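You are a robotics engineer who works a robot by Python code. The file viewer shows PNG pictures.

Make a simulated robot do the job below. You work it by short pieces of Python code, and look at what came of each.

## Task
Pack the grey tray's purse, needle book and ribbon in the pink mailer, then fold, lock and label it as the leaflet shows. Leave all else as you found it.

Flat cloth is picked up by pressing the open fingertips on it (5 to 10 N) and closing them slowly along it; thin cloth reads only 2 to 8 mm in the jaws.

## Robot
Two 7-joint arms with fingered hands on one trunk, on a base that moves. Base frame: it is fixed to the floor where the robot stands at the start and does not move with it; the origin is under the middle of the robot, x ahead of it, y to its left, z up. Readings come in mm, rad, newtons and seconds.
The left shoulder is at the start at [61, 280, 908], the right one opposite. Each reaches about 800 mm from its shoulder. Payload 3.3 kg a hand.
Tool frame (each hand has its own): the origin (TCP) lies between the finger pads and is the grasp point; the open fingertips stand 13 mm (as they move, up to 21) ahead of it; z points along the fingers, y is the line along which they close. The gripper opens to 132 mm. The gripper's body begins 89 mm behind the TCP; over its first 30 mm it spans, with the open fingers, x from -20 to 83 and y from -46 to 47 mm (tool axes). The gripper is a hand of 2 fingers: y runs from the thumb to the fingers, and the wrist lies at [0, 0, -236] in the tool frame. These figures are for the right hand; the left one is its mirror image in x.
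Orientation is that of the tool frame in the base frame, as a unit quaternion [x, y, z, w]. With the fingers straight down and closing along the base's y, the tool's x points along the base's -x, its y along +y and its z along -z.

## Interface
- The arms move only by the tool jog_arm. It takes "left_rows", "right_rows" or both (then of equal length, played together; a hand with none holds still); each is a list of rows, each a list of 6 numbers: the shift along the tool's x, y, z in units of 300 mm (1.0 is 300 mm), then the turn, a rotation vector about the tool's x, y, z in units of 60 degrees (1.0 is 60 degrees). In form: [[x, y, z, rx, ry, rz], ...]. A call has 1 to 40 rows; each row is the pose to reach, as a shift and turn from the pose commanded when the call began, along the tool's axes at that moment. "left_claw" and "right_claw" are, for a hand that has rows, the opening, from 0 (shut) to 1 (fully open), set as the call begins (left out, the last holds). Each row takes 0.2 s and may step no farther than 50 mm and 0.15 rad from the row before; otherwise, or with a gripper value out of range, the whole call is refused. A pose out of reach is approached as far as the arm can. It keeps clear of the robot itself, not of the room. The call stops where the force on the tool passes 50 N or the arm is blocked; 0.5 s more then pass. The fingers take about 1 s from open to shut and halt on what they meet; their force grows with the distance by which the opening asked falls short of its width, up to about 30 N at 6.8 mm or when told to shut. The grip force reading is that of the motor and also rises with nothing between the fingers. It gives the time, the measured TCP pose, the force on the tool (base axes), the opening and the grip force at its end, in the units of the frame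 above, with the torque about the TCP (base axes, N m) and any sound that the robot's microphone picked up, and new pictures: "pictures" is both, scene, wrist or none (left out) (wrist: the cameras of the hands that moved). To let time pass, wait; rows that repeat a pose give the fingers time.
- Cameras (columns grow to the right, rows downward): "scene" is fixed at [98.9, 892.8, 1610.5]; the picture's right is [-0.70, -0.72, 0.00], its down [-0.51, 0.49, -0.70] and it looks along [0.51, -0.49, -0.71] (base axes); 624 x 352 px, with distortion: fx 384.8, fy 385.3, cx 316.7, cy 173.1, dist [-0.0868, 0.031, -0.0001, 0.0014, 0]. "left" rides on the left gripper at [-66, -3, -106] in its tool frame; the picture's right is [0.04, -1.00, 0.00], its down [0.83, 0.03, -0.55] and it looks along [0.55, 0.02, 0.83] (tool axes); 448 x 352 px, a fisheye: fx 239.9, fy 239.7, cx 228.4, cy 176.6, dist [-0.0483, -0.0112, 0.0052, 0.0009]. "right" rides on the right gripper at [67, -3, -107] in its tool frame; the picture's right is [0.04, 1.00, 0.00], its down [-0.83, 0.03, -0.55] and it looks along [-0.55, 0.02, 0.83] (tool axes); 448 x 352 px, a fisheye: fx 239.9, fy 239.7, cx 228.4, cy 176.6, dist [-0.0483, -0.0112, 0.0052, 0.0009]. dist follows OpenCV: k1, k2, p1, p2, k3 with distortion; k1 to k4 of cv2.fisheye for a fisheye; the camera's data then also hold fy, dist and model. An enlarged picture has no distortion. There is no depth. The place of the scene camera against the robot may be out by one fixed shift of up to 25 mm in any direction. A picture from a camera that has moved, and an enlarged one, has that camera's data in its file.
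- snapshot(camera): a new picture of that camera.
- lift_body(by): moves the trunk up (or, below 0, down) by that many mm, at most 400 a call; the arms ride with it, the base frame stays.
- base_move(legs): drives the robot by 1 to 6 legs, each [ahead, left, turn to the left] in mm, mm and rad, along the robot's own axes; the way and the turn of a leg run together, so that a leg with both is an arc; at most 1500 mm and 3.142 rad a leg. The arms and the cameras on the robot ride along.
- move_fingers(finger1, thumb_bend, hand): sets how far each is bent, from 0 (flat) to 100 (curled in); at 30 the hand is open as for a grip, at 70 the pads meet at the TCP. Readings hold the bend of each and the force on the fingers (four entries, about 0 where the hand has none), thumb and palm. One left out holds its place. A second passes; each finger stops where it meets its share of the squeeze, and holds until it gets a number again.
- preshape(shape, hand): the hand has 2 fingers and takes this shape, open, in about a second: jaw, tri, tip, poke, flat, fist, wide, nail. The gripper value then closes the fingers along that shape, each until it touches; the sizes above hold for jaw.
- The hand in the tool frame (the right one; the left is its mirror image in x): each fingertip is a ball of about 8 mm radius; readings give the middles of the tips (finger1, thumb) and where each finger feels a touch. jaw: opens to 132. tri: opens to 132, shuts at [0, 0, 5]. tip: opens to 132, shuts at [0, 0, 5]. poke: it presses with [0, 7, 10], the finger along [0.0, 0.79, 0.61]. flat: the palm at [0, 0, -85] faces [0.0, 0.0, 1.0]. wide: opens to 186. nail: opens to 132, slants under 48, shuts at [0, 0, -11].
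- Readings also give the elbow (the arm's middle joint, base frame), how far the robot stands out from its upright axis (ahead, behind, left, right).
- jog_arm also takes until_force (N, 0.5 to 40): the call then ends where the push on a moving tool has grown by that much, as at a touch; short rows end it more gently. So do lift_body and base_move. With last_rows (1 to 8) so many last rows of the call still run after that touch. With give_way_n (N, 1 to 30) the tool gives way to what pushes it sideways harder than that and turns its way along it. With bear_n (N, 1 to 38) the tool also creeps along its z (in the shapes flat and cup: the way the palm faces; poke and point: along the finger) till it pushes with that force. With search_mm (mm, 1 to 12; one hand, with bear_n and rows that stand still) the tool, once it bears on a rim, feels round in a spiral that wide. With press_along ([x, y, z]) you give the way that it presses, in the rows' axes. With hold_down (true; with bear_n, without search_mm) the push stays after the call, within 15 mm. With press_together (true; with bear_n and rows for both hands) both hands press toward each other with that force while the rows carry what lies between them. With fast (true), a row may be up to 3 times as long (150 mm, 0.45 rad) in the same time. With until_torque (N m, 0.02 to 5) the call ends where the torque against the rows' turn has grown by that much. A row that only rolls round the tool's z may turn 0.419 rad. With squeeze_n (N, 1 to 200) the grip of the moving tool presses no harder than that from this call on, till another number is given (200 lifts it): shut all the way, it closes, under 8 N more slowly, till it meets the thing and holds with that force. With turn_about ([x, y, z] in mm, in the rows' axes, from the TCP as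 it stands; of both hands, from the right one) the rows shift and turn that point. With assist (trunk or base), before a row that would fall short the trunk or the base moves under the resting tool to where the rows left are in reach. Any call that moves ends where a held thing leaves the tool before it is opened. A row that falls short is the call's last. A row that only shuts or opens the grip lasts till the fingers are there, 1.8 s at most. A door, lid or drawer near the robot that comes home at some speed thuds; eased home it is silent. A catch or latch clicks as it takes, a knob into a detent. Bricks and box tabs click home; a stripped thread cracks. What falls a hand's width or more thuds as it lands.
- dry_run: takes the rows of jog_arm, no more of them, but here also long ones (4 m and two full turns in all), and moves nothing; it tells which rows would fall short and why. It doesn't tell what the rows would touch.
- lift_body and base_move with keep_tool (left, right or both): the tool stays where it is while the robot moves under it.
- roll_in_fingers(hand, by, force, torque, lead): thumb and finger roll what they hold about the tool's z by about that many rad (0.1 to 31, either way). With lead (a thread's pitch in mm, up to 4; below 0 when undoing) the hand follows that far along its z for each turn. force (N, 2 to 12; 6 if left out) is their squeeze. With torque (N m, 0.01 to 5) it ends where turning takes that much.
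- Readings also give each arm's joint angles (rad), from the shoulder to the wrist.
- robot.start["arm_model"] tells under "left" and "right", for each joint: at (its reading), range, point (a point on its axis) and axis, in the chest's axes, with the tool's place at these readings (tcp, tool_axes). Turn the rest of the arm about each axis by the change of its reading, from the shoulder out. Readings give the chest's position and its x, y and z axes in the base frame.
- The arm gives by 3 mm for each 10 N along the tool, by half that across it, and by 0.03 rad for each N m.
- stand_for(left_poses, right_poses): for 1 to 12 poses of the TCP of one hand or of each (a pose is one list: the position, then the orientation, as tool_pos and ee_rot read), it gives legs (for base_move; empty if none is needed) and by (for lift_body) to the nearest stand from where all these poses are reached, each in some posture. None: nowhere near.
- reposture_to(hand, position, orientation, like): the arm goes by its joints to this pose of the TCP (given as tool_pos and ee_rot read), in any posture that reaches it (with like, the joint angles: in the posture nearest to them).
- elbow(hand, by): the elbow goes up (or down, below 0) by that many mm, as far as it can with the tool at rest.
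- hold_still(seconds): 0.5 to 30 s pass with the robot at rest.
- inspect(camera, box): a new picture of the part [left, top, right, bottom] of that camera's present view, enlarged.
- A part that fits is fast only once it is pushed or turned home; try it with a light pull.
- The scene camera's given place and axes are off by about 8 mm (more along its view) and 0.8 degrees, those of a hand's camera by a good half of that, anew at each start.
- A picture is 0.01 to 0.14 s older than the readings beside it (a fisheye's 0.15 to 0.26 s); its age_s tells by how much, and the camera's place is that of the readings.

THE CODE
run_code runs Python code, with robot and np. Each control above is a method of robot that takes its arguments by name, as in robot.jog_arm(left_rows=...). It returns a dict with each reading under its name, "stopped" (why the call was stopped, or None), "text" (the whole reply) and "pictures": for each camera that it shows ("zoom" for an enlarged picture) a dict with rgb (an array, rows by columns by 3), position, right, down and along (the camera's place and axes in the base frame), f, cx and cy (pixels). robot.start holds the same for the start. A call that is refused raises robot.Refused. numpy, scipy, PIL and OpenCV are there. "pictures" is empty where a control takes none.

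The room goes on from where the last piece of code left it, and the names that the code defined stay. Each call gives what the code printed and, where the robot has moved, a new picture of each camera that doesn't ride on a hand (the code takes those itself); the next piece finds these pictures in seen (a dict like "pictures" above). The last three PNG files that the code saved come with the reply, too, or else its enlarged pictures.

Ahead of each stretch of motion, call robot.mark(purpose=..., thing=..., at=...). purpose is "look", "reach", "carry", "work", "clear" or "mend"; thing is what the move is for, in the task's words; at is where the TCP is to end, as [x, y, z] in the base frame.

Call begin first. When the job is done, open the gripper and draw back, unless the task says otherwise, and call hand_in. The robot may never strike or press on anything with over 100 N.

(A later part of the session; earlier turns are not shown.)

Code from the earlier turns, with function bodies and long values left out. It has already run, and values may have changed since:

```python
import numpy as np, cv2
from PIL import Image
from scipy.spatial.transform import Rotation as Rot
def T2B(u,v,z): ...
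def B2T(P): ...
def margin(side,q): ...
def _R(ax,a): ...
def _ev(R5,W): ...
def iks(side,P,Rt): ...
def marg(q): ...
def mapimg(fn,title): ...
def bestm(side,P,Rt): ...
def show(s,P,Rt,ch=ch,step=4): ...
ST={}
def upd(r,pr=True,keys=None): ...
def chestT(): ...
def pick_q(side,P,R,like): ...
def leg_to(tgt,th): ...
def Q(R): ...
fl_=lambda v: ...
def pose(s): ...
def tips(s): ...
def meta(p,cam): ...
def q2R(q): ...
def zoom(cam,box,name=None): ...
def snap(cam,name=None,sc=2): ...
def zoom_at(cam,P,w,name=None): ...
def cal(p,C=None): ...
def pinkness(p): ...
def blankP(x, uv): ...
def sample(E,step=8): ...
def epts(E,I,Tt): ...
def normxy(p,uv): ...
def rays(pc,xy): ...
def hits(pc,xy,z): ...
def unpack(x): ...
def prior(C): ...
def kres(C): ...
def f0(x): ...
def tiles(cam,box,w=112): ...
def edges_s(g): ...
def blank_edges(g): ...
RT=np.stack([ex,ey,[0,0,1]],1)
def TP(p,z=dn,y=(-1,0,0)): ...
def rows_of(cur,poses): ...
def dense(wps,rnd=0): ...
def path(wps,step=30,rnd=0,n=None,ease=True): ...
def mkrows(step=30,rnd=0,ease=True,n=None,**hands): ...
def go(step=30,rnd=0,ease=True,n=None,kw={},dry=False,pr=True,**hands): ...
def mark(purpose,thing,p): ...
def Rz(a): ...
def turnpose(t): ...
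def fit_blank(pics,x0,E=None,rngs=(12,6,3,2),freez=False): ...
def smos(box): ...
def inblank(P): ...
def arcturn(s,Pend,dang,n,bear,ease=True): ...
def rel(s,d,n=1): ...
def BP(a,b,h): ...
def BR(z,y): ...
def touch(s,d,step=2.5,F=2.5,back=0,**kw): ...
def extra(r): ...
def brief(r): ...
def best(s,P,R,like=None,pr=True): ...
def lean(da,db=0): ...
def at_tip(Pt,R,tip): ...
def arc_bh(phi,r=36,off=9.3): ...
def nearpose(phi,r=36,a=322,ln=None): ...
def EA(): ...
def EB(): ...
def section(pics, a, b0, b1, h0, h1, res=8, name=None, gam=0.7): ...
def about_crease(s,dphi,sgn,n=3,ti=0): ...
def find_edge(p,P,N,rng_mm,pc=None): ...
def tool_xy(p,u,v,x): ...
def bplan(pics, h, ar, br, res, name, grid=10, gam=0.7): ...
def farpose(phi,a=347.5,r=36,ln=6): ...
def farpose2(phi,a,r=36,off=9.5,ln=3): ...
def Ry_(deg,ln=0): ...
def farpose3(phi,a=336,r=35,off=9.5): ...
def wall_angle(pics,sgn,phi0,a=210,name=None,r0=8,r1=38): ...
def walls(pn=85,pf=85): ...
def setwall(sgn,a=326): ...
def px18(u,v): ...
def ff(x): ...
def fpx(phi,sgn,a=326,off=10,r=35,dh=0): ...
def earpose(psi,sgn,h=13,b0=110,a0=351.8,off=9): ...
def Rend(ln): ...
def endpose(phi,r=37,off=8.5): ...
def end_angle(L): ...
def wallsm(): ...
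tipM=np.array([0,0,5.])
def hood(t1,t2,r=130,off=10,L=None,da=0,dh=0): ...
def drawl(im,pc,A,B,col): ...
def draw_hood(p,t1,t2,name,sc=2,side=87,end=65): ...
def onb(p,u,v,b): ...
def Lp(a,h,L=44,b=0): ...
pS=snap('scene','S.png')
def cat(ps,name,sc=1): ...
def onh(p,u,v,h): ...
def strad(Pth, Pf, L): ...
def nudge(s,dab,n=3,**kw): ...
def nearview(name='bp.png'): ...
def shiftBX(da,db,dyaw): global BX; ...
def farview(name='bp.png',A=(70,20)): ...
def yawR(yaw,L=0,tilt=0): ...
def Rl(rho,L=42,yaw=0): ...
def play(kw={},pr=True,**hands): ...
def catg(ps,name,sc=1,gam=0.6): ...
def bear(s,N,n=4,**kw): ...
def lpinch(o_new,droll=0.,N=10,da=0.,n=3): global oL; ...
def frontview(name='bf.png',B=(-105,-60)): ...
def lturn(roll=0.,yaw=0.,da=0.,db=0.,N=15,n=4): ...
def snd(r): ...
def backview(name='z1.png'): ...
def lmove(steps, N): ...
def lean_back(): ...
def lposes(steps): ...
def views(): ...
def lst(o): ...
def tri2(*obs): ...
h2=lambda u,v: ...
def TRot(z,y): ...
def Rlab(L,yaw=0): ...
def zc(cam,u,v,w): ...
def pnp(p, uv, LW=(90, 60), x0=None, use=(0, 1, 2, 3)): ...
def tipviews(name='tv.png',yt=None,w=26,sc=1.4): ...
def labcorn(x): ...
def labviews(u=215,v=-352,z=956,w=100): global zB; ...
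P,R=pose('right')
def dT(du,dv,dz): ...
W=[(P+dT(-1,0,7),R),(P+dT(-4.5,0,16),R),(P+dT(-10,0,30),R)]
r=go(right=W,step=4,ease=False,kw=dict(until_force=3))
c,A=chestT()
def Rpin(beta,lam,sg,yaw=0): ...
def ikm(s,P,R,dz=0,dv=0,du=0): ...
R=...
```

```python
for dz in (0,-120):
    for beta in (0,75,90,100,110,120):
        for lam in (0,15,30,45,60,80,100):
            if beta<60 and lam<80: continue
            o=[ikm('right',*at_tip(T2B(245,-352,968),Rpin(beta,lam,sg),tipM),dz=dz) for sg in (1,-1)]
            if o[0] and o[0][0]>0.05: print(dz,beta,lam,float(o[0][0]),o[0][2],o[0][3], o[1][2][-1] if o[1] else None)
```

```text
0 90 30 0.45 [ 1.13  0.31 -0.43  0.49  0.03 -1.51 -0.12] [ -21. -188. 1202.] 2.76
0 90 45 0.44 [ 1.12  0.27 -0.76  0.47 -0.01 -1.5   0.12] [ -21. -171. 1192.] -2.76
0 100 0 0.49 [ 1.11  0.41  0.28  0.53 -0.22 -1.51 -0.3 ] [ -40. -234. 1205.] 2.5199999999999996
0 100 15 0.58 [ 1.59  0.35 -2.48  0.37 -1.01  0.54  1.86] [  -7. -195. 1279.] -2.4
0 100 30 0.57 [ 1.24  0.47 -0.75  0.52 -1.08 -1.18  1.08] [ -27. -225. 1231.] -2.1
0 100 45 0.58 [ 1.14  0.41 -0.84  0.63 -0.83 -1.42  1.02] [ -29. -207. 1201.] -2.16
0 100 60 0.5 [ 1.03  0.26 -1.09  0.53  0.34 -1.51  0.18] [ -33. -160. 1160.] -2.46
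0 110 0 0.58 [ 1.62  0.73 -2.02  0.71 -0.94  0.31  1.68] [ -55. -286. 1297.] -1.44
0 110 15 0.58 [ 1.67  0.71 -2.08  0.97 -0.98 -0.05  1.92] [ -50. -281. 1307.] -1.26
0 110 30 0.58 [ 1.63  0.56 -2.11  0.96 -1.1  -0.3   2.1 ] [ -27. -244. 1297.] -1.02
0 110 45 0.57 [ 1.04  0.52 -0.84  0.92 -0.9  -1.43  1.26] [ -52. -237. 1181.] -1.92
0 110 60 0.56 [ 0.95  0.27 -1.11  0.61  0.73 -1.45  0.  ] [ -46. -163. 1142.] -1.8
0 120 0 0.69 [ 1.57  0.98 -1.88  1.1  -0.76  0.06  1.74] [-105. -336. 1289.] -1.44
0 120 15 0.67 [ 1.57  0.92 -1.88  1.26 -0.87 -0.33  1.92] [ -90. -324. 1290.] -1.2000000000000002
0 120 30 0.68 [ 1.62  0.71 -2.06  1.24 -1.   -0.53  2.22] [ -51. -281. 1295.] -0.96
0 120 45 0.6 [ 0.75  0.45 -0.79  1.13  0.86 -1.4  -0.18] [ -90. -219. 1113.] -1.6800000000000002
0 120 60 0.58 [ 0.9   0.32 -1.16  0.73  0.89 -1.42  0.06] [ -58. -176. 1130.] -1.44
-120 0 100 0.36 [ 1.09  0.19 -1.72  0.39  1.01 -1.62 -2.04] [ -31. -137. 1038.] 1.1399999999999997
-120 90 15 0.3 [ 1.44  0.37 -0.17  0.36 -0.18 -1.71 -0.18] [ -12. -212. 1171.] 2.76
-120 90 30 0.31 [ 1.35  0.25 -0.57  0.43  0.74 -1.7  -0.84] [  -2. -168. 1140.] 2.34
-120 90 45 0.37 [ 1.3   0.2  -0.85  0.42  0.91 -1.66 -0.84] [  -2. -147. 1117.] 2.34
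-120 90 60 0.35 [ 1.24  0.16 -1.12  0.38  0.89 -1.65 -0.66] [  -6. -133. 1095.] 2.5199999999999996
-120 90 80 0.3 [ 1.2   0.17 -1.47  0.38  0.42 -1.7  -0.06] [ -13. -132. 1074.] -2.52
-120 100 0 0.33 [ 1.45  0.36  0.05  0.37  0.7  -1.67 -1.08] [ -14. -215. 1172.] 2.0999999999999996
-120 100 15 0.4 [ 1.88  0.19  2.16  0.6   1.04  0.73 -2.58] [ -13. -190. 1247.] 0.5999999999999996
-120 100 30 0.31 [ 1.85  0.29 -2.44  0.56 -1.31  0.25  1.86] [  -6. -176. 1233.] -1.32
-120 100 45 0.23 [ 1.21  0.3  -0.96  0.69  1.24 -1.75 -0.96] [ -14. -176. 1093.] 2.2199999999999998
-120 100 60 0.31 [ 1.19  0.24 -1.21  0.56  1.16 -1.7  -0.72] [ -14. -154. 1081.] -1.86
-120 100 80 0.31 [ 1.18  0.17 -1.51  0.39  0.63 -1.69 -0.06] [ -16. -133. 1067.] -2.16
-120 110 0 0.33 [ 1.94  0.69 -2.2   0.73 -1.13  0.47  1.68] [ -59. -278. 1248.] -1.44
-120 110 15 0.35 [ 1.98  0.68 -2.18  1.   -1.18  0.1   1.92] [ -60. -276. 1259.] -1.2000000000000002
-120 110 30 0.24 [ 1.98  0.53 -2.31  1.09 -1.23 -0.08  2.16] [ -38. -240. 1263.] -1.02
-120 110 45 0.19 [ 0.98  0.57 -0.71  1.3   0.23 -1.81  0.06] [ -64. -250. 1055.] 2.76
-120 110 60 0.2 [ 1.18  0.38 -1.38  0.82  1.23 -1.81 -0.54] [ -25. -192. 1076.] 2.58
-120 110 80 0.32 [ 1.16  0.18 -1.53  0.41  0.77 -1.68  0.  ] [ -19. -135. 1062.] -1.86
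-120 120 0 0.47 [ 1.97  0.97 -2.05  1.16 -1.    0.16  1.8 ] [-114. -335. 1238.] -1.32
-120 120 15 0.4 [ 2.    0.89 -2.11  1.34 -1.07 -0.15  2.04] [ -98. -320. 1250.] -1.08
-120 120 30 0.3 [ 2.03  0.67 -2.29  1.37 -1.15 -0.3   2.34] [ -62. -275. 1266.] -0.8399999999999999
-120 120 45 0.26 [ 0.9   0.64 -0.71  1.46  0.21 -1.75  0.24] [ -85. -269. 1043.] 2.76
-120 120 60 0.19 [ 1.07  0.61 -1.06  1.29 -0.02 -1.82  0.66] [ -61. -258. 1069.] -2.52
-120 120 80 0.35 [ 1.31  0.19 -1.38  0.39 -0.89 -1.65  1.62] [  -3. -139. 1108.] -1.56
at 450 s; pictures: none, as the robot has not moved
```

```python
Image.fromarray(cv2.resize(robot.start['pictures']['scene']['rgb'],None,fx=2,fy=2,interpolation=cv2.INTER_CUBIC)).save('st.png')
print(robot.start['stands out'],robot.start['trunk travel left (down, up)'])
z=zoom('scene',[300,230,520,352]); catg([z],'low.png',2,0.7)
p=snap('left','L.png')
def Rside(yaw,pitch,roll=0):
    # yaw 0: fingers along -v ; +yaw turns them toward +u ; pitch: fingers down ; finger1 below ; roll: label's free end (tool +x) down
    a=np.radians(yaw); z=np.array([np.sin(a),-np.cos(a),0])*np.cos(np.radians(pitch))-np.array([0,0,1.])*np.sin(np.radians(pitch))
    y=-np.array([0,0,1.]); y=y-z*(y@z)
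    return TRot(z,y)@Rot.from_euler('z',roll,degrees=True).as_matrix()
print(RT.T@Rside(0,0,30))
for dz in (-60,-90,-120,-160,-200):
    for yaw,pitch in ((3,8),(6,8),(9,8),(6,14)):
        o=ikm('right',*at_tip(T2B(254,-345,957),Rside(yaw,pitch),tipM),dz=dz)
        print(dz,yaw,pitch,None if o is None else (float(o[0]),o[2],o[3]))
w=at_tip(T2B(254,-345,957),Rside(6,8),tipM)
print(robot.stand_for(right_poses=[fl_(np.r_[w[0],Q(w[1])])])['text'])
```

```text
[473.0, 280.0, 503.0, 344.0] [-193.0, 568.0]
[[-0.87  0.5  -0.  ]
 [-0.   -0.   -1.  ]
 [-0.5  -0.87  0.  ]]
-60 3 8 None
-60 6 8 None
-60 9 8 (0.38, array([ 1.11,  0.19, -1.53,  0.41,  0.01, -1.57, -1.14]), array([ -25., -137., 1109.]))
-60 6 14 (0.32, array([ 1.14,  0.16, -1.39,  0.36,  0.01, -1.55, -1.2 ]), array([ -19., -130., 1120.]))
-90 3 8 None
-90 6 8 (0.38, array([ 1.18,  0.19, -1.48,  0.42, -0.19, -1.63, -1.02]), array([ -16., -137., 1100.]))
-90 9 8 (0.41, array([ 1.09,  0.19, -1.55,  0.44,  0.65, -1.6 , -1.74]), array([ -28., -139., 1073.]))
-90 6 14 (0.4, array([ 1.12,  0.19, -1.42,  0.44,  0.57, -1.61, -1.74]), array([ -22., -137., 1084.]))
-120 3 8 (0.34, array([ 1.19,  0.16, -1.49,  0.37,  0.24, -1.66, -1.44]), array([ -14., -129., 1072.]))
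-120 6 8 (0.36, array([ 1.28,  0.18, -1.43,  0.4 , -0.66, -1.64, -0.66]), array([  -6., -136., 1098.]))
-120 9 8 (0.38, array([ 1.3 ,  0.19, -1.46,  0.42, -0.92, -1.6 , -0.42]), array([  -4., -138., 1104.]))
-120 6 14 (0.36, array([ 1.31,  0.22, -1.3 ,  0.46, -0.8 , -1.65, -0.6 ]), array([  -4., -148., 1109.]))
-160 3 8 (0.31, array([ 1.22,  0.14, -1.54,  0.34,  0.71, -1.68, -1.92]), array([ -11., -123., 1037.]))
-160 6 8 (0.34, array([ 1.37,  0.18, -1.37,  0.39, -0.95, -1.67, -0.48]), array([   1., -136., 1085.]))
-160 9 8 (0.33, array([ 1.18,  0.2 , -1.62,  0.47,  1.13, -1.68, -2.28]), array([ -18., -141., 1025.]))
-160 6 14 (0.35, array([ 1.21,  0.16, -1.46,  0.41,  1.05, -1.66, -2.28]), array([ -12., -131., 1037.]))
-200 3 8 (0.27, array([ 1.28,  0.15, -1.59,  0.37,  0.91, -1.73, -2.16]), array([  -6., -127., 1012.]))
-200 6 8 (0.27, array([ 1.47,  0.14, -1.39,  0.3 , -1.15, -1.63, -0.36]), array([   6., -124., 1073.]))
-200 9 8 (0.2, array([ 1.41,  0.24, -1.22,  0.52, -1.27, -1.79, -0.3 ]), array([   1., -156., 1062.]))
-200 6 14 (0.27, array([ 1.46,  0.22, -1.17,  0.43, -1.18, -1.73, -0.42]), array([   4., -148., 1077.]))
legs: [[-75.0, 0.0, 0.0], [0.0, 0.0, 0.524]]
by: -300.0
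at 450 s; pictures: scene, st.png, low.png, L.png
```

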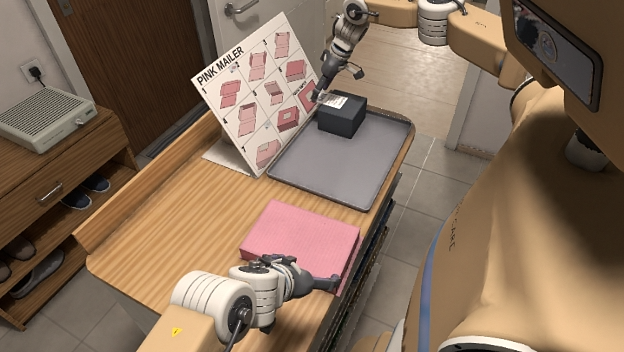

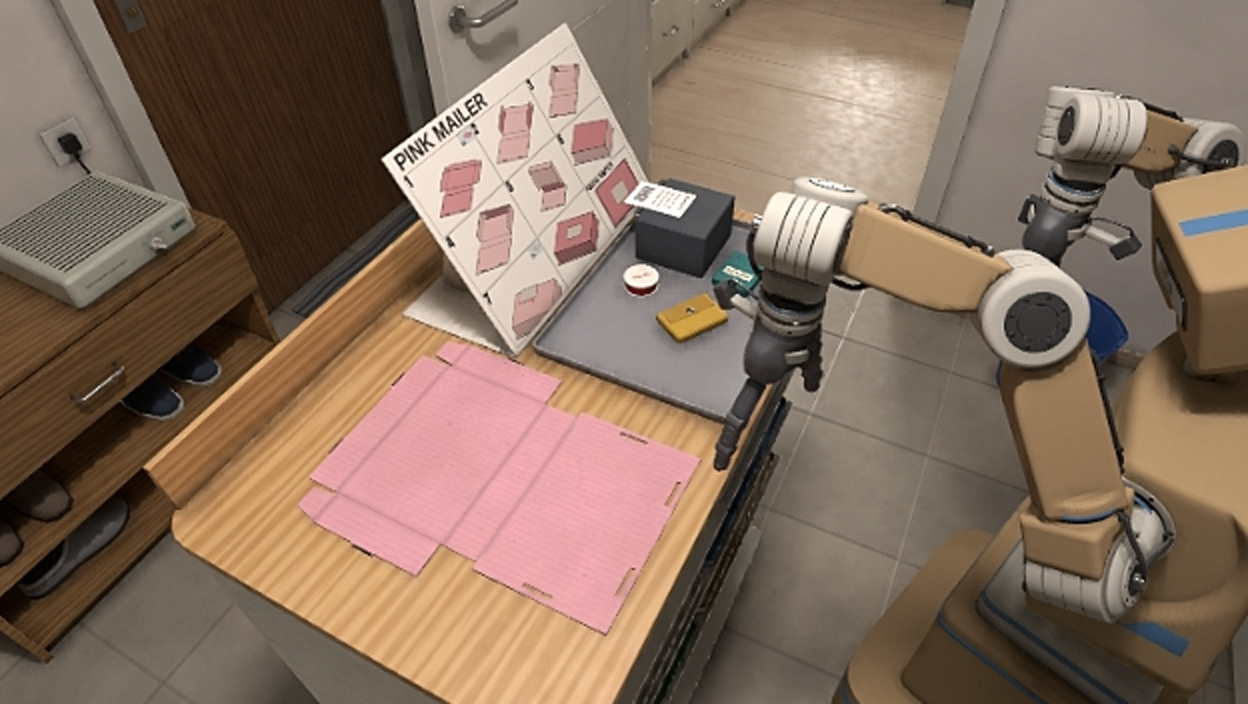

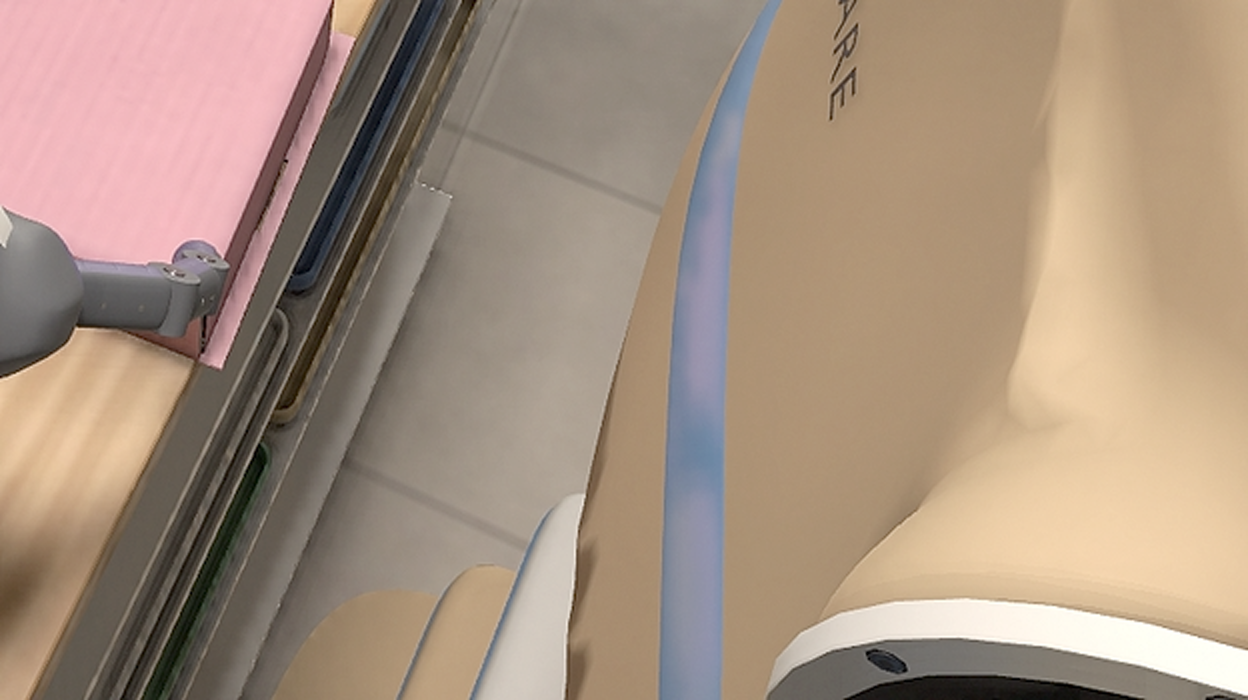

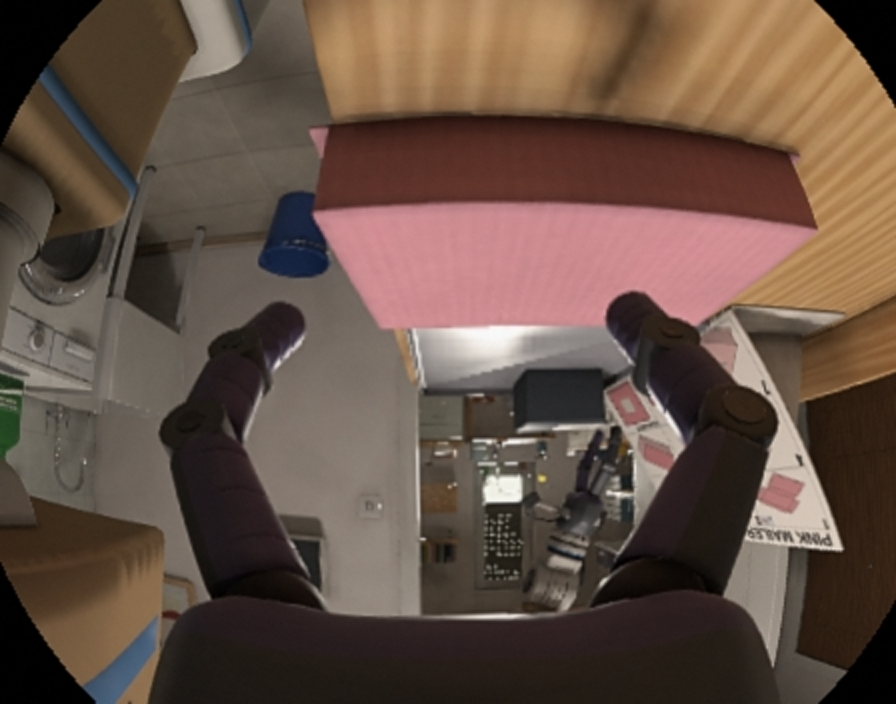

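```python
print(tipM)
s=snap('scene','s0.png')
s=snap('right','r0.png')
s=snap('left','l0.png')
print(ST.keys())
```

```text
[0. 0. 5.]
dict_keys(['stopped', 'time_s', 'left_tool_pos', 'left_ee_rot', 'left_contact_force', 'left_torque', 'left_opening', 'left_gripper_force', 'left_shape', 'left_bend', 'left_finger forces', 'left_fingertips', 'left_joint angles', 'left_elbow', 'right_tool_pos', 'right_ee_rot', 'right_contact_force', 'right_torque', 'right_opening', 'right_gripper_force', 'right_shape', 'right_bend', 'right_finger forces', 'right_fingertips', 'right_joint angles', 'right_elbow', 'trunk travel left (down, up)', 'robot x, y, heading', 'stands out', 'chest position', 'chest axes', 'arm_model', 'the right hand was carried 30.0 mm aside', 'stops so far', 'stopped in leg 1', "right joints allow a turn about the tool's z of", 'right_touch', 'stopped in row 6 (right hand)', 'a touch in row 4; it went on from row 6', 'left_mean force', 'right_mean force', 'stopped in row 4 (right hand)', 'a touch in row 4; it went on from row 5', "left joints allow a turn about the tool's z of", 'right_still pressing with', 'left_touch', 'stopped in row 6 (left hand)', 'stopped in row 4 (left hand)', 'taken', 'stopped in row 8 (left hand)', 'stopped in row 10 (left hand)', 'stopped in row 5 (left hand)', 'stopped in row 9 (left hand)', 'left_still pressing with', 'stopped in row 7 (right hand)', 'stopped in row 8 (right hand)', 'stopped in row 2 (left hand)', 'heard'])
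at 450 s; pictures: s0.png, r0.png, l0.png
```

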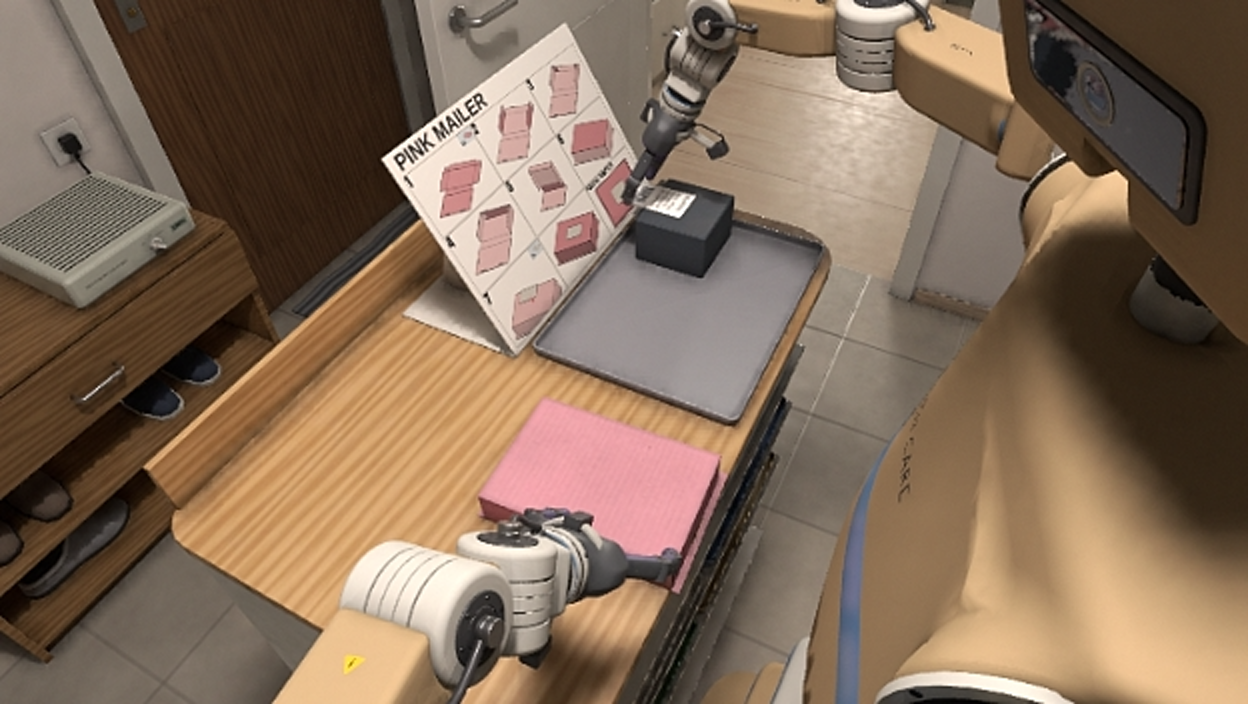

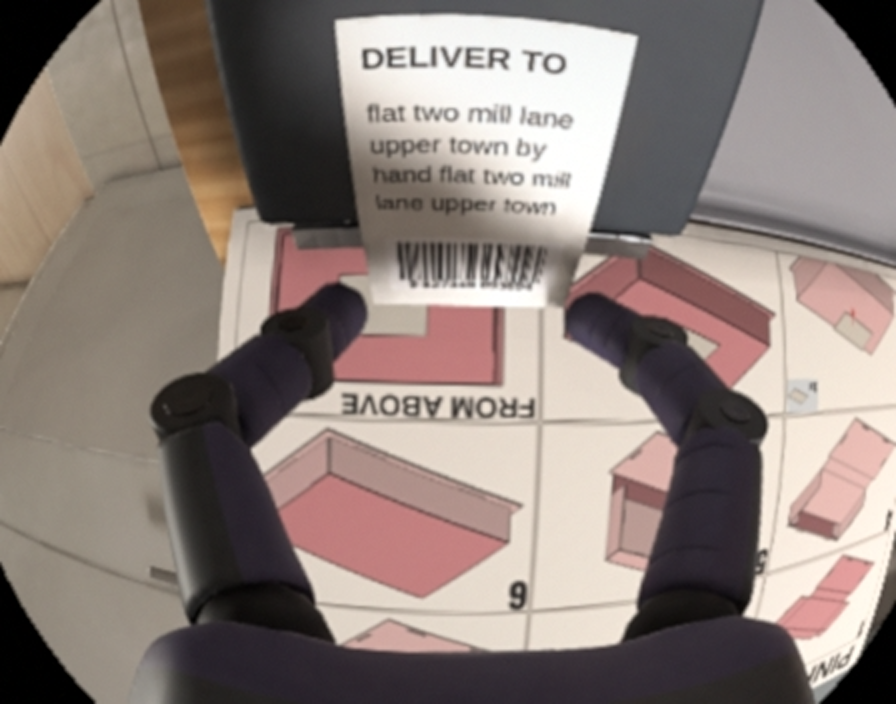

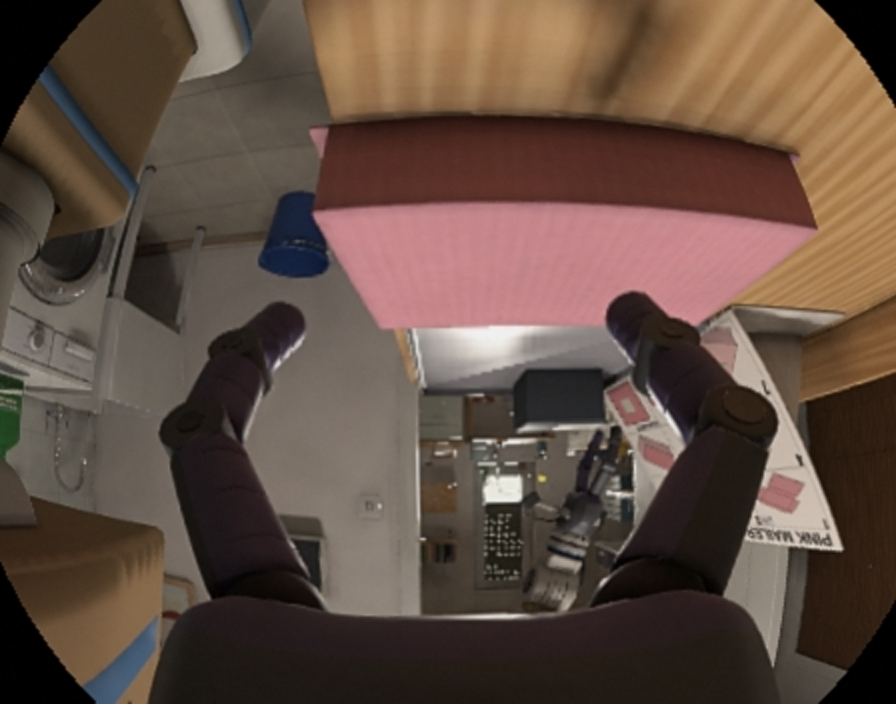

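```python
print(ST['robot x, y, heading'],ST['stands out'],ST['trunk travel left (down, up)'])
print('start in table',B2T(np.zeros(3)))
for (x,y) in [(452,147),(447,146),(485,156),(420,128),(335,100),(325,75)]:
    print((x,y),onh(pS,x,y,0))
c,A=chestT(); am=robot.start['arm_model']
for s in ('left','right'):
    print(s,[ (B2T(c+A@np.array(j['point']))).round(0) for j in (am[s]['joints'] if 'joints' in am[s] else [])][:2])
print(am['right'])
```

```text
[103.8, 512.5, 0.313] [580.0, 303.0, 480.0, 586.0] [-582.0, 178.0]
start in table [-567.96 -272.6     0.  ]
(452, 147) [-393.33  255.68    0.  ]
(447, 146) [-392.01  241.47    0.  ]
(485, 156) [-391.69  349.26    0.  ]
(420, 128) [-442.83  151.15    0.  ]
(335, 100) [-478.94 -139.29    0.  ]
(325, 75) [-609.86 -228.42    0.  ]
left []
right []
{'at': [2.78572, -0.31678, -1.98758, 0.84491, 1.09293, 2.00503, -2.51851], 'range': [[-1.15192, 2.96706], [-0.40143, 2.56563], [-2.56563, 2.56563], [0.03491, 2.51327], [-1.46608, 1.46608], [-2.00713, 2.00713], [-3.00197, 3.00197]], 'point': [[16.2, -215.5, 0.1], [16.2, -281.6, 0.0], [44.8, -254.5, 77.9], [119.5, -166.6, 248.4], [205.9, -6.8, 332.2], [163.1, 45.2, 354.0], [174.2, 45.4, 300.1]], 'axis': [[0.0003, -1.0, -0.0015], [0.9387, 0.0008, -0.3446], [0.3274, 0.3103, 0.8925], [-0.902, 0.3841, 0.1973], [0.0579, -0.3452, 0.9367], [-0.7948, -0.5837, -0.166], [0.2016, 0.004, -0.9795]], 'slides': [False, False, False, False, False, False, False], 'tcp': [210.8, 46.1, 122.5], 'tool_axes': [[-0.9795, -0.0001, -0.2016], [-0.0009, 1.0, 0.0039], [0.2016, 0.004, -0.9795]]}
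at 450 s; pictures: none, as the robot has not moved
```

```python
def onz(p,x,y,z): return B2T(hits(cal(p),normxy(p,(x,y)),z)[0]).round(0)
for (x,y) in [(452,147),(447,146),(485,156),(420,128),(335,100),(325,75),(410,170)]:
    print((x,y),onz(pS,x,y,0))
for (x,y) in [(414,128),(365,105),(335,285)]:
    print((x,y),onz(pS,x,y,881))
c,A=chestT()
print('chest',B2T(c).round(0),'shoulder R',B2T(c+A@np.array([16.2,-281.6,0])).round(0))
def RsideD(yaw,pitch,roll=0):
    a=np.radians(yaw); z=np.array([np.sin(a),np.cos(a),0])*np.cos(np.radians(pitch))-np.array([0,0,1.])*np.sin(np.radians(pitch))
    y=np.array([0,0,1.]); y=y-z*(y@z)
    return TRot(z,y)@Rot.from_euler('z',roll,degrees=True).as_matrix()
PD=at_tip(T2B(254,-360,957),RsideD(6,8),tipM); PB=at_tip(T2B(254,-345,957),Rside(6,8),tipM)
print('x axis D',RT.T@PD[1][:,0])
def p7(p): return fl_(np.r_[p[0],Rot.from_matrix(p[1]).as_quat()])
for nm,p in (('D',PD),('B',PB)):
    r=robot.stand_for(right_poses=[p7(p)]); print(nm,r['text'])
for dv in (-200,-300,-400,-500,-600):
    for dz in (0,-100,-200):
        print(dv,dz,ikm('right',*PD,dz=dz,dv=dv))
```

```text
(452, 147) [ -122. -1483.     0.]
(447, 146) [  -91. -1478.     0.]
(485, 156) [ -328. -1492.     0.]
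(420, 128) [  114. -1578.     0.]
(335, 100) [  756. -1619.     0.]
(325, 75) [  969. -1895.     0.]
(410, 170) [   58. -1166.     0.]
(414, 128) [ -26. -431.  881.]
(365, 105) [ 151. -475.  881.]
(335, 285) [-27. 146. 881.]
chest [-293.  175. 1300.] shoulder R [-284. -107. 1300.]
x axis D [-0.99  0.1  -0.  ]
D legs: [[-75.0, -450.0, 0.0], [0.0, 0.0, 0.524]]
by: -300.0
B legs: [[-75.0, 0.0, 0.0], [0.0, 0.0, 0.524]]
by: -300.0
-200 0 None
-200 -100 None
-200 -200 None
-300 0 None
-300 -100 None
-300 -200 (np.float64(0.38), np.float64(0.38), array([ 1.4 ,  0.53, -1.71,  0.42, -0.01,  1.58,  1.32]), array([ -27., -533., 1049.]))
-400 0 None
-400 -100 (np.float64(0.21), np.float64(0.18), array([ 1.2 ,  0.25, -1.68,  0.21,  0.02,  1.48,  1.2 ]), array([ -18., -555., 1090.]))
-400 -200 (np.float64(0.82), np.float64(0.82), array([ 1.43,  0.56, -1.73,  0.85,  0.03,  1.17,  1.38]), array([ -29., -641., 1056.]))
-500 0 None
-500 -100 (np.float64(0.5), np.float64(0.5), array([ 1.22,  0.22, -1.68,  0.53,  0.  ,  1.14,  1.2 ]), array([ -15., -647., 1094.]))
-500 -200 (np.float64(0.81), np.float64(0.81), array([ 1.42,  0.41, -1.66,  0.93, -0.07,  0.94,  1.32]), array([ -13., -701., 1052.]))
-600 0 None
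-600 -100 None
-600 -200 (np.float64(0.57), np.float64(0.57), array([ 1.42,  0.17, -1.68,  0.82, -0.02,  0.82,  1.38]), array([   2., -732., 1049.]))
at 450 s; pictures: scene
```

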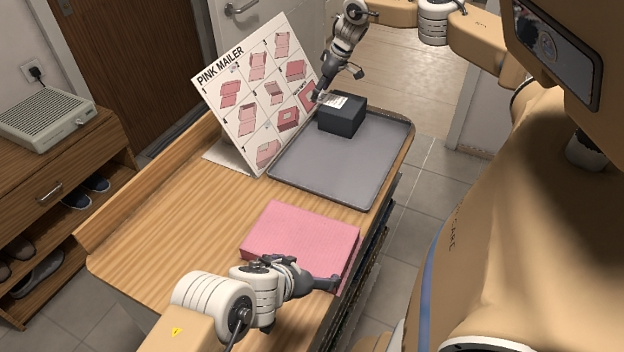

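```python
for nm,p in (('B',PB),('B yaw10',at_tip(T2B(255,-338,957),Rside(10,10),tipM)),('B pre',at_tip(T2B(248,-290,965),Rside(6,8),tipM)),('D',PD)):
    rows=rows_of(pose('right'),[p])
    d=robot.dry_run(right_rows=rows); print(nm,d['text'],'\n')
for dz in (-80,-120,-160,-200,-250,-300):
    print(dz,ikm('right',*PB,dz=dz))
```

```text
B right hand would fall short: row 1 (row 1: the arm is stretched; short by 4.0 mm and 0.244 rad; the last pose is in reach with the trunk moved by -200.0 mm; with assist the robot looks for a place from which the rows are in reach)
right fingertips at the last pose, as now bent (base frame): [[797.0, 212.0, 920.0], [801.0, 204.0, 992.0]] 

B yaw10 right hand would fall short: row 1 (row 1: the arm is stretched; short by 2.0 mm and 0.122 rad; the last pose is in reach with the trunk moved by -150.0 mm; with assist the robot looks for a place from which the rows are in reach)
right fingertips at the last pose, as now bent (base frame): [[795.0, 220.0, 921.0], [800.0, 210.0, 992.0]] 

B pre right hand would fall short: row 1 (row 1: the arm is stretched; short by 9.0 mm and 0.192 rad; the last pose is in reach with the trunk moved by -200.0 mm; with assist the robot looks for a place from which the rows are in reach)
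right fingertips at the last pose, as now bent (base frame): [[773.0, 262.0, 928.0], [777.0, 254.0, 1000.0]] 

D right hand would fall short: row 1 (row 1: joint 3 at its end (1 is at the shoulder); short by 18.0 mm and 1.169 rad; no clear posture reaches the last pose from here; it does with the base 141.0 mm ahead and -141.0 to the left and the trunk moved by -300.0; with assist the robot looks for a place from which the rows are in reach)
right fingertips at the last pose, as now bent (base frame): [[802.0, 200.0, 992.0], [805.0, 189.0, 921.0]] 

-80 (np.float64(0.24), np.float64(0.23), array([ 1.16,  0.11, -1.5 ,  0.27, -0.03, -1.55, -1.14]), array([ -18., -115., 1102.]))
-120 (np.float64(0.36), np.float64(0.36), array([ 1.28,  0.18, -1.43,  0.4 , -0.66, -1.64, -0.66]), array([  -6., -136., 1098.]))
-160 (np.float64(0.34), np.float64(0.34), array([ 1.37,  0.18, -1.37,  0.39, -0.95, -1.67, -0.48]), array([   1., -136., 1085.]))
-200 (np.float64(0.27), np.float64(0.27), array([ 1.47,  0.14, -1.39,  0.3 , -1.15, -1.63, -0.36]), array([   6., -124., 1073.]))
-250 (np.float64(0.2), np.float64(0.2), array([ 1.35,  0.15, -1.64,  0.36,  1.27, -1.75, -2.58]), array([  -1., -126.,  981.]))
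-300 (np.float64(0.16), np.float64(0.16), array([ 1.46,  0.17, -1.72,  0.4 ,  1.31, -1.84, -2.7 ]), array([   4., -133.,  960.]))
at 450 s; pictures: scene
```

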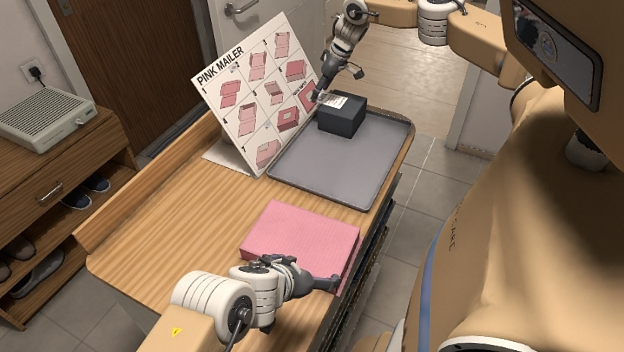

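```python
print(robot.start['stands out'],robot.start['chest position'],robot.start['chest axes'])
print(ST['chest position'],ST['chest axes'])
Image.fromarray(cv2.resize(robot.start['pictures']['scene']['rgb'],None,fx=2,fy=2,interpolation=cv2.INTER_CUBIC)).save('st.png')
LC=B2T(BP(87,0,45.5)); print(LC, RT.T@EA(), RT.T@EB())
poses={'pinch':('right',at_tip(T2B(255,-362,957),RsideD(5,8),tipM)),
'pre':('right',at_tip(T2B(250,-425,962),RsideD(5,8),tipM)),
'peel':('right',at_tip(T2B(226,-362,1020),RsideD(5,8,50),tipM)),
'place':('right',at_tip(T2B(103,90,975),RsideD(-3.4,8,35),tipM)),
'Rnow':('right',pose('right')),'Lnow':('left',pose('left')),
'Lpress':('left',at_tip(T2B(42,99,936),TRot((0,-0.5,-0.87),(1,0,0)),tipM)),
'Lpress2':('left',at_tip(T2B(42,99,936),TRot((0.3,-0.3,-0.9),(0,1,0)),tipM))}
for dv in (-340,-400,-460):
  for dz in (-150,-200,-250):
    print(dv,dz,{k:(lambda r:None if r is None else (float(r[0]),None if r[1] is None else float(r[1])))(ikm(s,*p,dz=dz,dv=dv,du=15)) for k,(s,p) in poses.items()})
```

```text
[473.0, 280.0, 503.0, 344.0] [44.5, 0.7, 911.2] [[0.98, -0.0003, -0.199], [0.0, 1.0, -0.0015], [0.199, 0.0015, 0.98]]
[109.2, 514.0, 1300.3] [[0.9507, 0.3101, -0.0108], [-0.3101, 0.9507, 0.001], [0.0106, 0.0024, 0.9999]]
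[ 76.46  99.56 927.11] [-0.06  1.    0.  ] [-1.   -0.06  0.  ]
-340 -150 {'pinch': (0.58, 0.58), 'pre': None, 'peel': (0.82, 0.82), 'place': (0.28, 0.28), 'Rnow': (0.39, 0.39), 'Lnow': (0.55, None), 'Lpress': (0.36, 0.36), 'Lpress2': (0.0, None)}
-340 -200 {'pinch': (0.67, 0.67), 'pre': (0.43, 0.43), 'peel': (0.83, 0.83), 'place': (0.31, 0.31), 'Rnow': (0.36, 0.36), 'Lnow': (0.56, None), 'Lpress': (0.3, 0.3), 'Lpress2': None}
-340 -250 {'pinch': (0.7, 0.7), 'pre': (0.48, 0.48), 'peel': (0.83, 0.83), 'place': (0.32, 0.32), 'Rnow': (0.34, 0.34), 'Lnow': (0.49, None), 'Lpress': (0.24, 0.2), 'Lpress2': None}
-400 -150 {'pinch': (0.78, 0.78), 'pre': (0.63, 0.63), 'peel': (1.0, 1.0), 'place': (0.01, 0.01), 'Rnow': (0.4, 0.4), 'Lnow': (0.56, 0.14), 'Lpress': (0.49, 0.19), 'Lpress2': (0.05, 0.05)}
-400 -200 {'pinch': (0.86, 0.86), 'pre': (0.69, 0.69), 'peel': (0.96, 0.96), 'place': (0.05, 0.05), 'Rnow': (0.35, 0.35), 'Lnow': (0.48, 0.1), 'Lpress': (0.47, None), 'Lpress2': None}
-400 -250 {'pinch': (0.9, 0.9), 'pre': (0.72, 0.72), 'peel': (0.9, 0.9), 'place': (0.08, 0.08), 'Rnow': (0.33, 0.33), 'Lnow': (0.39, 0.09), 'Lpress': (0.43, 0.08), 'Lpress2': (0.19, None)}
-460 -150 {'pinch': (0.86, 0.86), 'pre': (0.83, 0.83), 'peel': (1.02, 1.02), 'place': None, 'Rnow': (0.25, 0.25), 'Lnow': (0.5, 0.29), 'Lpress': (0.54, 0.16), 'Lpress2': (0.24, None)}
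-460 -200 {'pinch': (0.93, 0.93), 'pre': (0.88, 0.88), 'peel': (0.96, 0.96), 'place': None, 'Rnow': (0.2, 0.2), 'Lnow': (0.38, 0.27), 'Lpress': (0.44, 0.06), 'Lpress2': (0.27, None)}
-460 -250 {'pinch': (0.96, 0.96), 'pre': (0.91, 0.91), 'peel': (0.9, 0.9), 'place': None, 'Rnow': (0.13, 0.13), 'Lnow': (0.33, None), 'Lpress': (0.4, None), 'Lpress2': (0.32, None)}
at 450 s; pictures: st.png
```

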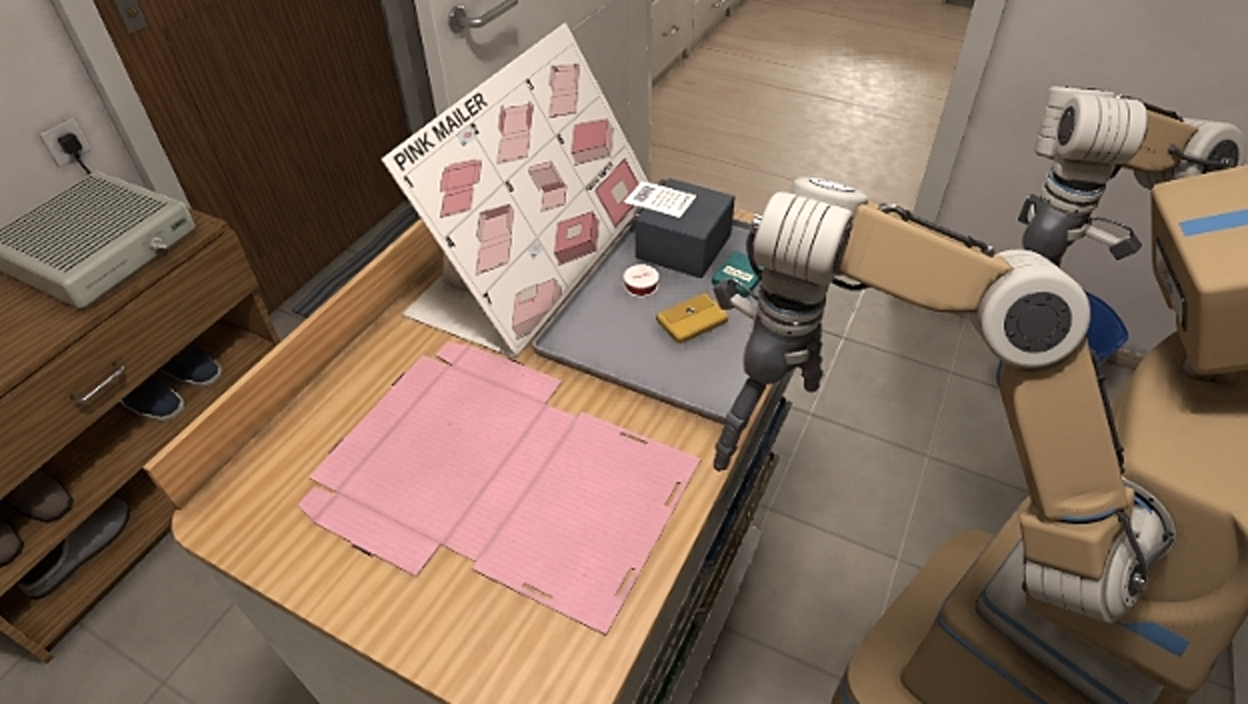

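```python
p0=robot.start['pictures']['scene']; pc=cal(pS)
def ray(p,x,y):
    n=normxy(p,(x,y)); X=hits(cal(pS),n,0)[0]; o=np.array(cal(pS)['position']); return o,(X-o)
for nm,(x,y) in {'blkFL':(938/2,622/2),'blkFR':(1025/2,512/2),'link':(980/2,600/2),'baseFL':(850/2,660/2),'baseFR':(965/2,535/2),'blkFLbot':(900/2,700/2)}.items():
    o,d=ray(p0,x,y); print(nm,[ (o+d*(yy-o[1])/d[1]).round(0) for yy in ((100,140,180) if 'FL' in nm or nm=='link' else (-100,-140,-220))], 'z250',(o+d*(250-o[2])/d[2]).round(0))
posesB={'pinch':('right',at_tip(T2B(255,-350,957),Rside(7,8),tipM)),
'pre':('right',at_tip(T2B(247,-290,962),Rside(7,8),tipM)),
'peel':('right',at_tip(T2B(226,-350,1020),Rside(7,8,50),tipM)),
'sw45':('right',at_tip(T2B(200,-270,1040),Rside(45,8,50),tipM)),
'sw90':('right',at_tip(T2B(200,-130,1040),Rside(90,8,50),tipM)),
'sw135':('right',at_tip(T2B(150,20,1030),Rside(135,8,50),tipM)),
'place':('right',at_tip(T2B(50,98,975),Rside(183.4,8,35),tipM)),
'place2':('right',at_tip(T2B(50,98,975),Rside(176,8,35),tipM)),
'Rnow':('right',pose('right')),'Lnow':('left',pose('left')),
'Lpress':('left',at_tip(T2B(112,102,936),TRot((0,-0.5,-0.87),(1,0,0)),tipM)),
'Lpress3':('left',at_tip(T2B(112,102,936),Rl(0,42),tipM))}
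for dz in (-130,-170,-210):
    print(dz)
    for k,(s,p) in posesB.items(): print('  ',k,ikm(s,*p,dz=dz,du=15))
print(ST['left_joint angles'])
```

```text
blkFL [array([162., 100., 344.]), array([159., 140., 410.]), array([156., 180., 476.])] z250 [165.  43. 250.]
blkFR [array([ 153., -100.,  481.]), array([ 155., -140.,  434.]), array([ 159., -220.,  341.])] z250 [ 162. -298.  250.]
link [array([128., 100., 476.]), array([127., 140., 535.]), array([126., 180., 594.])] z250 [131. -53. 250.]
baseFL [array([264., 100.,   0.]), array([256., 140.,  84.]), array([248., 180., 168.])] z250 [240. 219. 250.]
baseFR [array([ 218., -100.,  328.]), array([ 223., -140.,  275.]), array([ 232., -220.,  169.])] z250 [ 225. -159.  250.]
blkFLbot [array([141., 100.,   8.]), array([139., 140.,  91.]), array([137., 180., 175.])] z250 [136. 216. 250.]
-130
   pinch (np.float64(0.34), np.float64(0.34), array([ 1.32,  0.2 , -1.38,  0.43, -1.08, -1.66, -0.3 ]), array([  12., -142., 1099.]))
   pre (np.float64(0.15), np.float64(0.15), array([ 1.3 ,  0.07, -1.2 ,  0.36, -1.22, -1.85, -0.18]), array([  15., -105., 1099.]))
   peel (np.float64(0.08), None, array([ 1.02, -0.32,  0.41,  0.98,  1.33,  0.3 , -2.7 ]), array([ -16.,  -31., 1044.]))
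   sw45 (np.float64(0.08), np.float64(0.08), array([ 1.52,  0.96, -1.88,  2.16,  0.07, -1.93, -0.42]), array([ -87., -333., 1149.]))
   sw90 (np.float64(0.09), np.float64(0.09), array([ 0.45,  0.93, -0.93,  2.43,  0.88, -1.02, -1.92]), array([-177., -327., 1001.]))
   sw135 (np.float64(0.2), np.float64(0.19), array([ 0.85,  1.21, -1.21,  2.32,  0.04, -0.28, -1.08]), array([-173., -370., 1091.]))
   place (np.float64(0.64), np.float64(0.64), array([ 0.76,  0.87, -0.9 ,  1.87, -0.72,  0.6 , -1.68]), array([-122., -316., 1031.]))
   place2 (np.float64(0.52), np.float64(0.5), array([ 0.61,  0.91, -0.8 ,  2.01, -0.63,  0.44, -1.62]), array([-148., -326., 1021.]))
   Rnow (np.float64(0.36), np.float64(0.34), array([ 2.03,  0.77, -2.23,  0.89, -1.1 ,  0.42,  0.18]), array([ -63., -297., 1250.]))
   Lnow (np.float64(0.24), np.float64(0.24), array([ 1.84,  0.61, -1.72,  2.27, -0.72,  0.02,  0.24]), array([  -3.,  591., 1231.]))
   Lpress (np.float64(0.22), np.float64(0.22), array([ 2.14, -0.06, -2.35,  1.58, -0.17,  0.42, -2.76]), array([   0.,  408., 1306.]))
   Lpress3 (np.float64(0.68), np.float64(0.68), array([ 1.62,  0.28, -1.64,  1.66, -0.78,  0.09, -0.06]), array([  34.,  500., 1179.]))
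-170
   pinch (np.float64(0.21), np.float64(0.21), array([ 1.36,  0.24, -1.23,  0.49, -1.26, -1.79, -0.24]), array([  14., -154., 1076.]))
   pre (np.float64(0.05), np.float64(0.05), array([ 1.39,  0.04, -1.13,  0.27, -1.42, -1.9 , -0.06]), array([  20.,  -97., 1087.]))
   peel (np.float64(0.07), None, array([ 1.07, -0.33,  0.38,  1.05,  1.34,  0.28, -2.82]), array([ -11.,  -28., 1017.]))
   sw45 (np.float64(0.06), np.float64(0.06), array([ 1.49,  1.  , -1.71,  2.2 ,  0.1 , -1.95, -0.6 ]), array([ -94., -339., 1109.]))
   sw90 (np.float64(0.04), None, array([ 0.29,  0.79, -0.32,  2.47,  0.  , -1.17, -1.44]), array([-189., -306.,  934.]))
   sw135 (np.float64(0.14), np.float64(0.14), array([ 1.76,  1.21, -2.13,  2.37,  0.25, -0.32, -0.9 ]), array([-150., -372., 1137.]))
   place (np.float64(0.57), np.float64(0.57), array([ 0.79,  0.88, -0.81,  1.94, -0.75,  0.58, -1.56]), array([-118., -319., 1000.]))
   place2 (np.float64(0.45), np.float64(0.42), array([ 0.86,  1.02, -1.04,  2.09, -0.43,  0.44, -1.44]), array([-136., -344., 1026.]))
   Rnow (np.float64(0.33), np.float64(0.28), array([ 2.09,  0.71, -2.27,  0.78, -1.18,  0.51,  0.12]), array([ -59., -282., 1229.]))
   Lnow (np.float64(0.26), np.float64(0.26), array([ 1.7 ,  0.6 , -1.34,  2.26, -1.02,  0.11,  0.3 ]), array([   2.,  590., 1168.]))
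   Lpress (np.float64(0.24), np.float64(0.24), array([ 2.2 , -0.02, -2.26,  1.58, -0.26,  0.49, -2.76]), array([  -8.,  420., 1283.]))
   Lpress3 (np.float64(0.68), np.float64(0.68), array([ 1.78,  0.28, -1.71,  1.69, -0.72,  0.19,  0.06]), array([  29.,  500., 1183.]))
-210
   pinch (np.float64(0.12), np.float64(0.06), array([ 1.3 ,  0.23, -1.83,  0.49,  1.4 , -1.91, -2.58]), array([   6., -151., 1004.]))
   pre (np.float64(0.0), None, array([ 1.27, -0.4 ,  0.65,  0.61,  1.43,  0.58,  2.88]), array([   2.,  -15., 1029.]))
   peel (np.float64(0.05), None, array([ 1.14, -0.35,  0.41,  1.11,  1.33,  0.29, -2.94]), array([ -4., -23., 997.]))
   sw45 (np.float64(0.04), np.float64(0.04), array([ 1.4 ,  1.  , -1.45,  2.22,  0.1 , -1.97, -0.78]), array([ -97., -339., 1061.]))
   sw90 (np.float64(0.02), np.float64(0.02), array([ 2.42,  0.99, -2.52,  2.5 , -0.25, -1.2 ,  0.  ]), array([-142., -343., 1203.]))
   sw135 (np.float64(0.11), np.float64(0.03), array([ 2.25,  1.12, -2.54,  2.4 ,  0.31, -0.32, -0.72]), array([-150., -363., 1158.]))
   place (np.float64(0.52), np.float64(0.52), array([ 0.84,  0.87, -0.72,  2.  , -0.8 ,  0.57, -1.44]), array([-111., -320.,  969.]))
   place2 (np.float64(0.38), np.float64(0.37), array([ 0.89,  1.03, -0.93,  2.15, -0.5 ,  0.42, -1.32]), array([-132., -345.,  995.]))
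   Rnow (np.float64(0.27), np.float64(0.19), array([ 2.12,  0.59, -2.35,  0.56, -1.28,  0.67,  0.  ]), array([ -44., -254., 1202.]))
   Lnow (np.float64(0.29), np.float64(0.29), array([ 1.76,  0.59, -1.23,  2.22, -1.09,  0.21,  0.36]), array([   1.,  586., 1147.]))
   Lpress (np.float64(0.3), np.float64(0.3), array([ 2.3 , -0.02, -2.27,  1.56, -0.22,  0.59, -2.7 ]), array([ -24.,  421., 1267.]))
   Lpress3 (np.float64(0.68), np.float64(0.68), array([ 1.87,  0.28, -1.69,  1.68, -0.74,  0.26,  0.12]), array([  23.,  501., 1170.]))
[1.379, 0.592, -1.731, 2.079, -0.667, -0.192, -0.185]
at 450 s; pictures: none, as the robot has not moved
```

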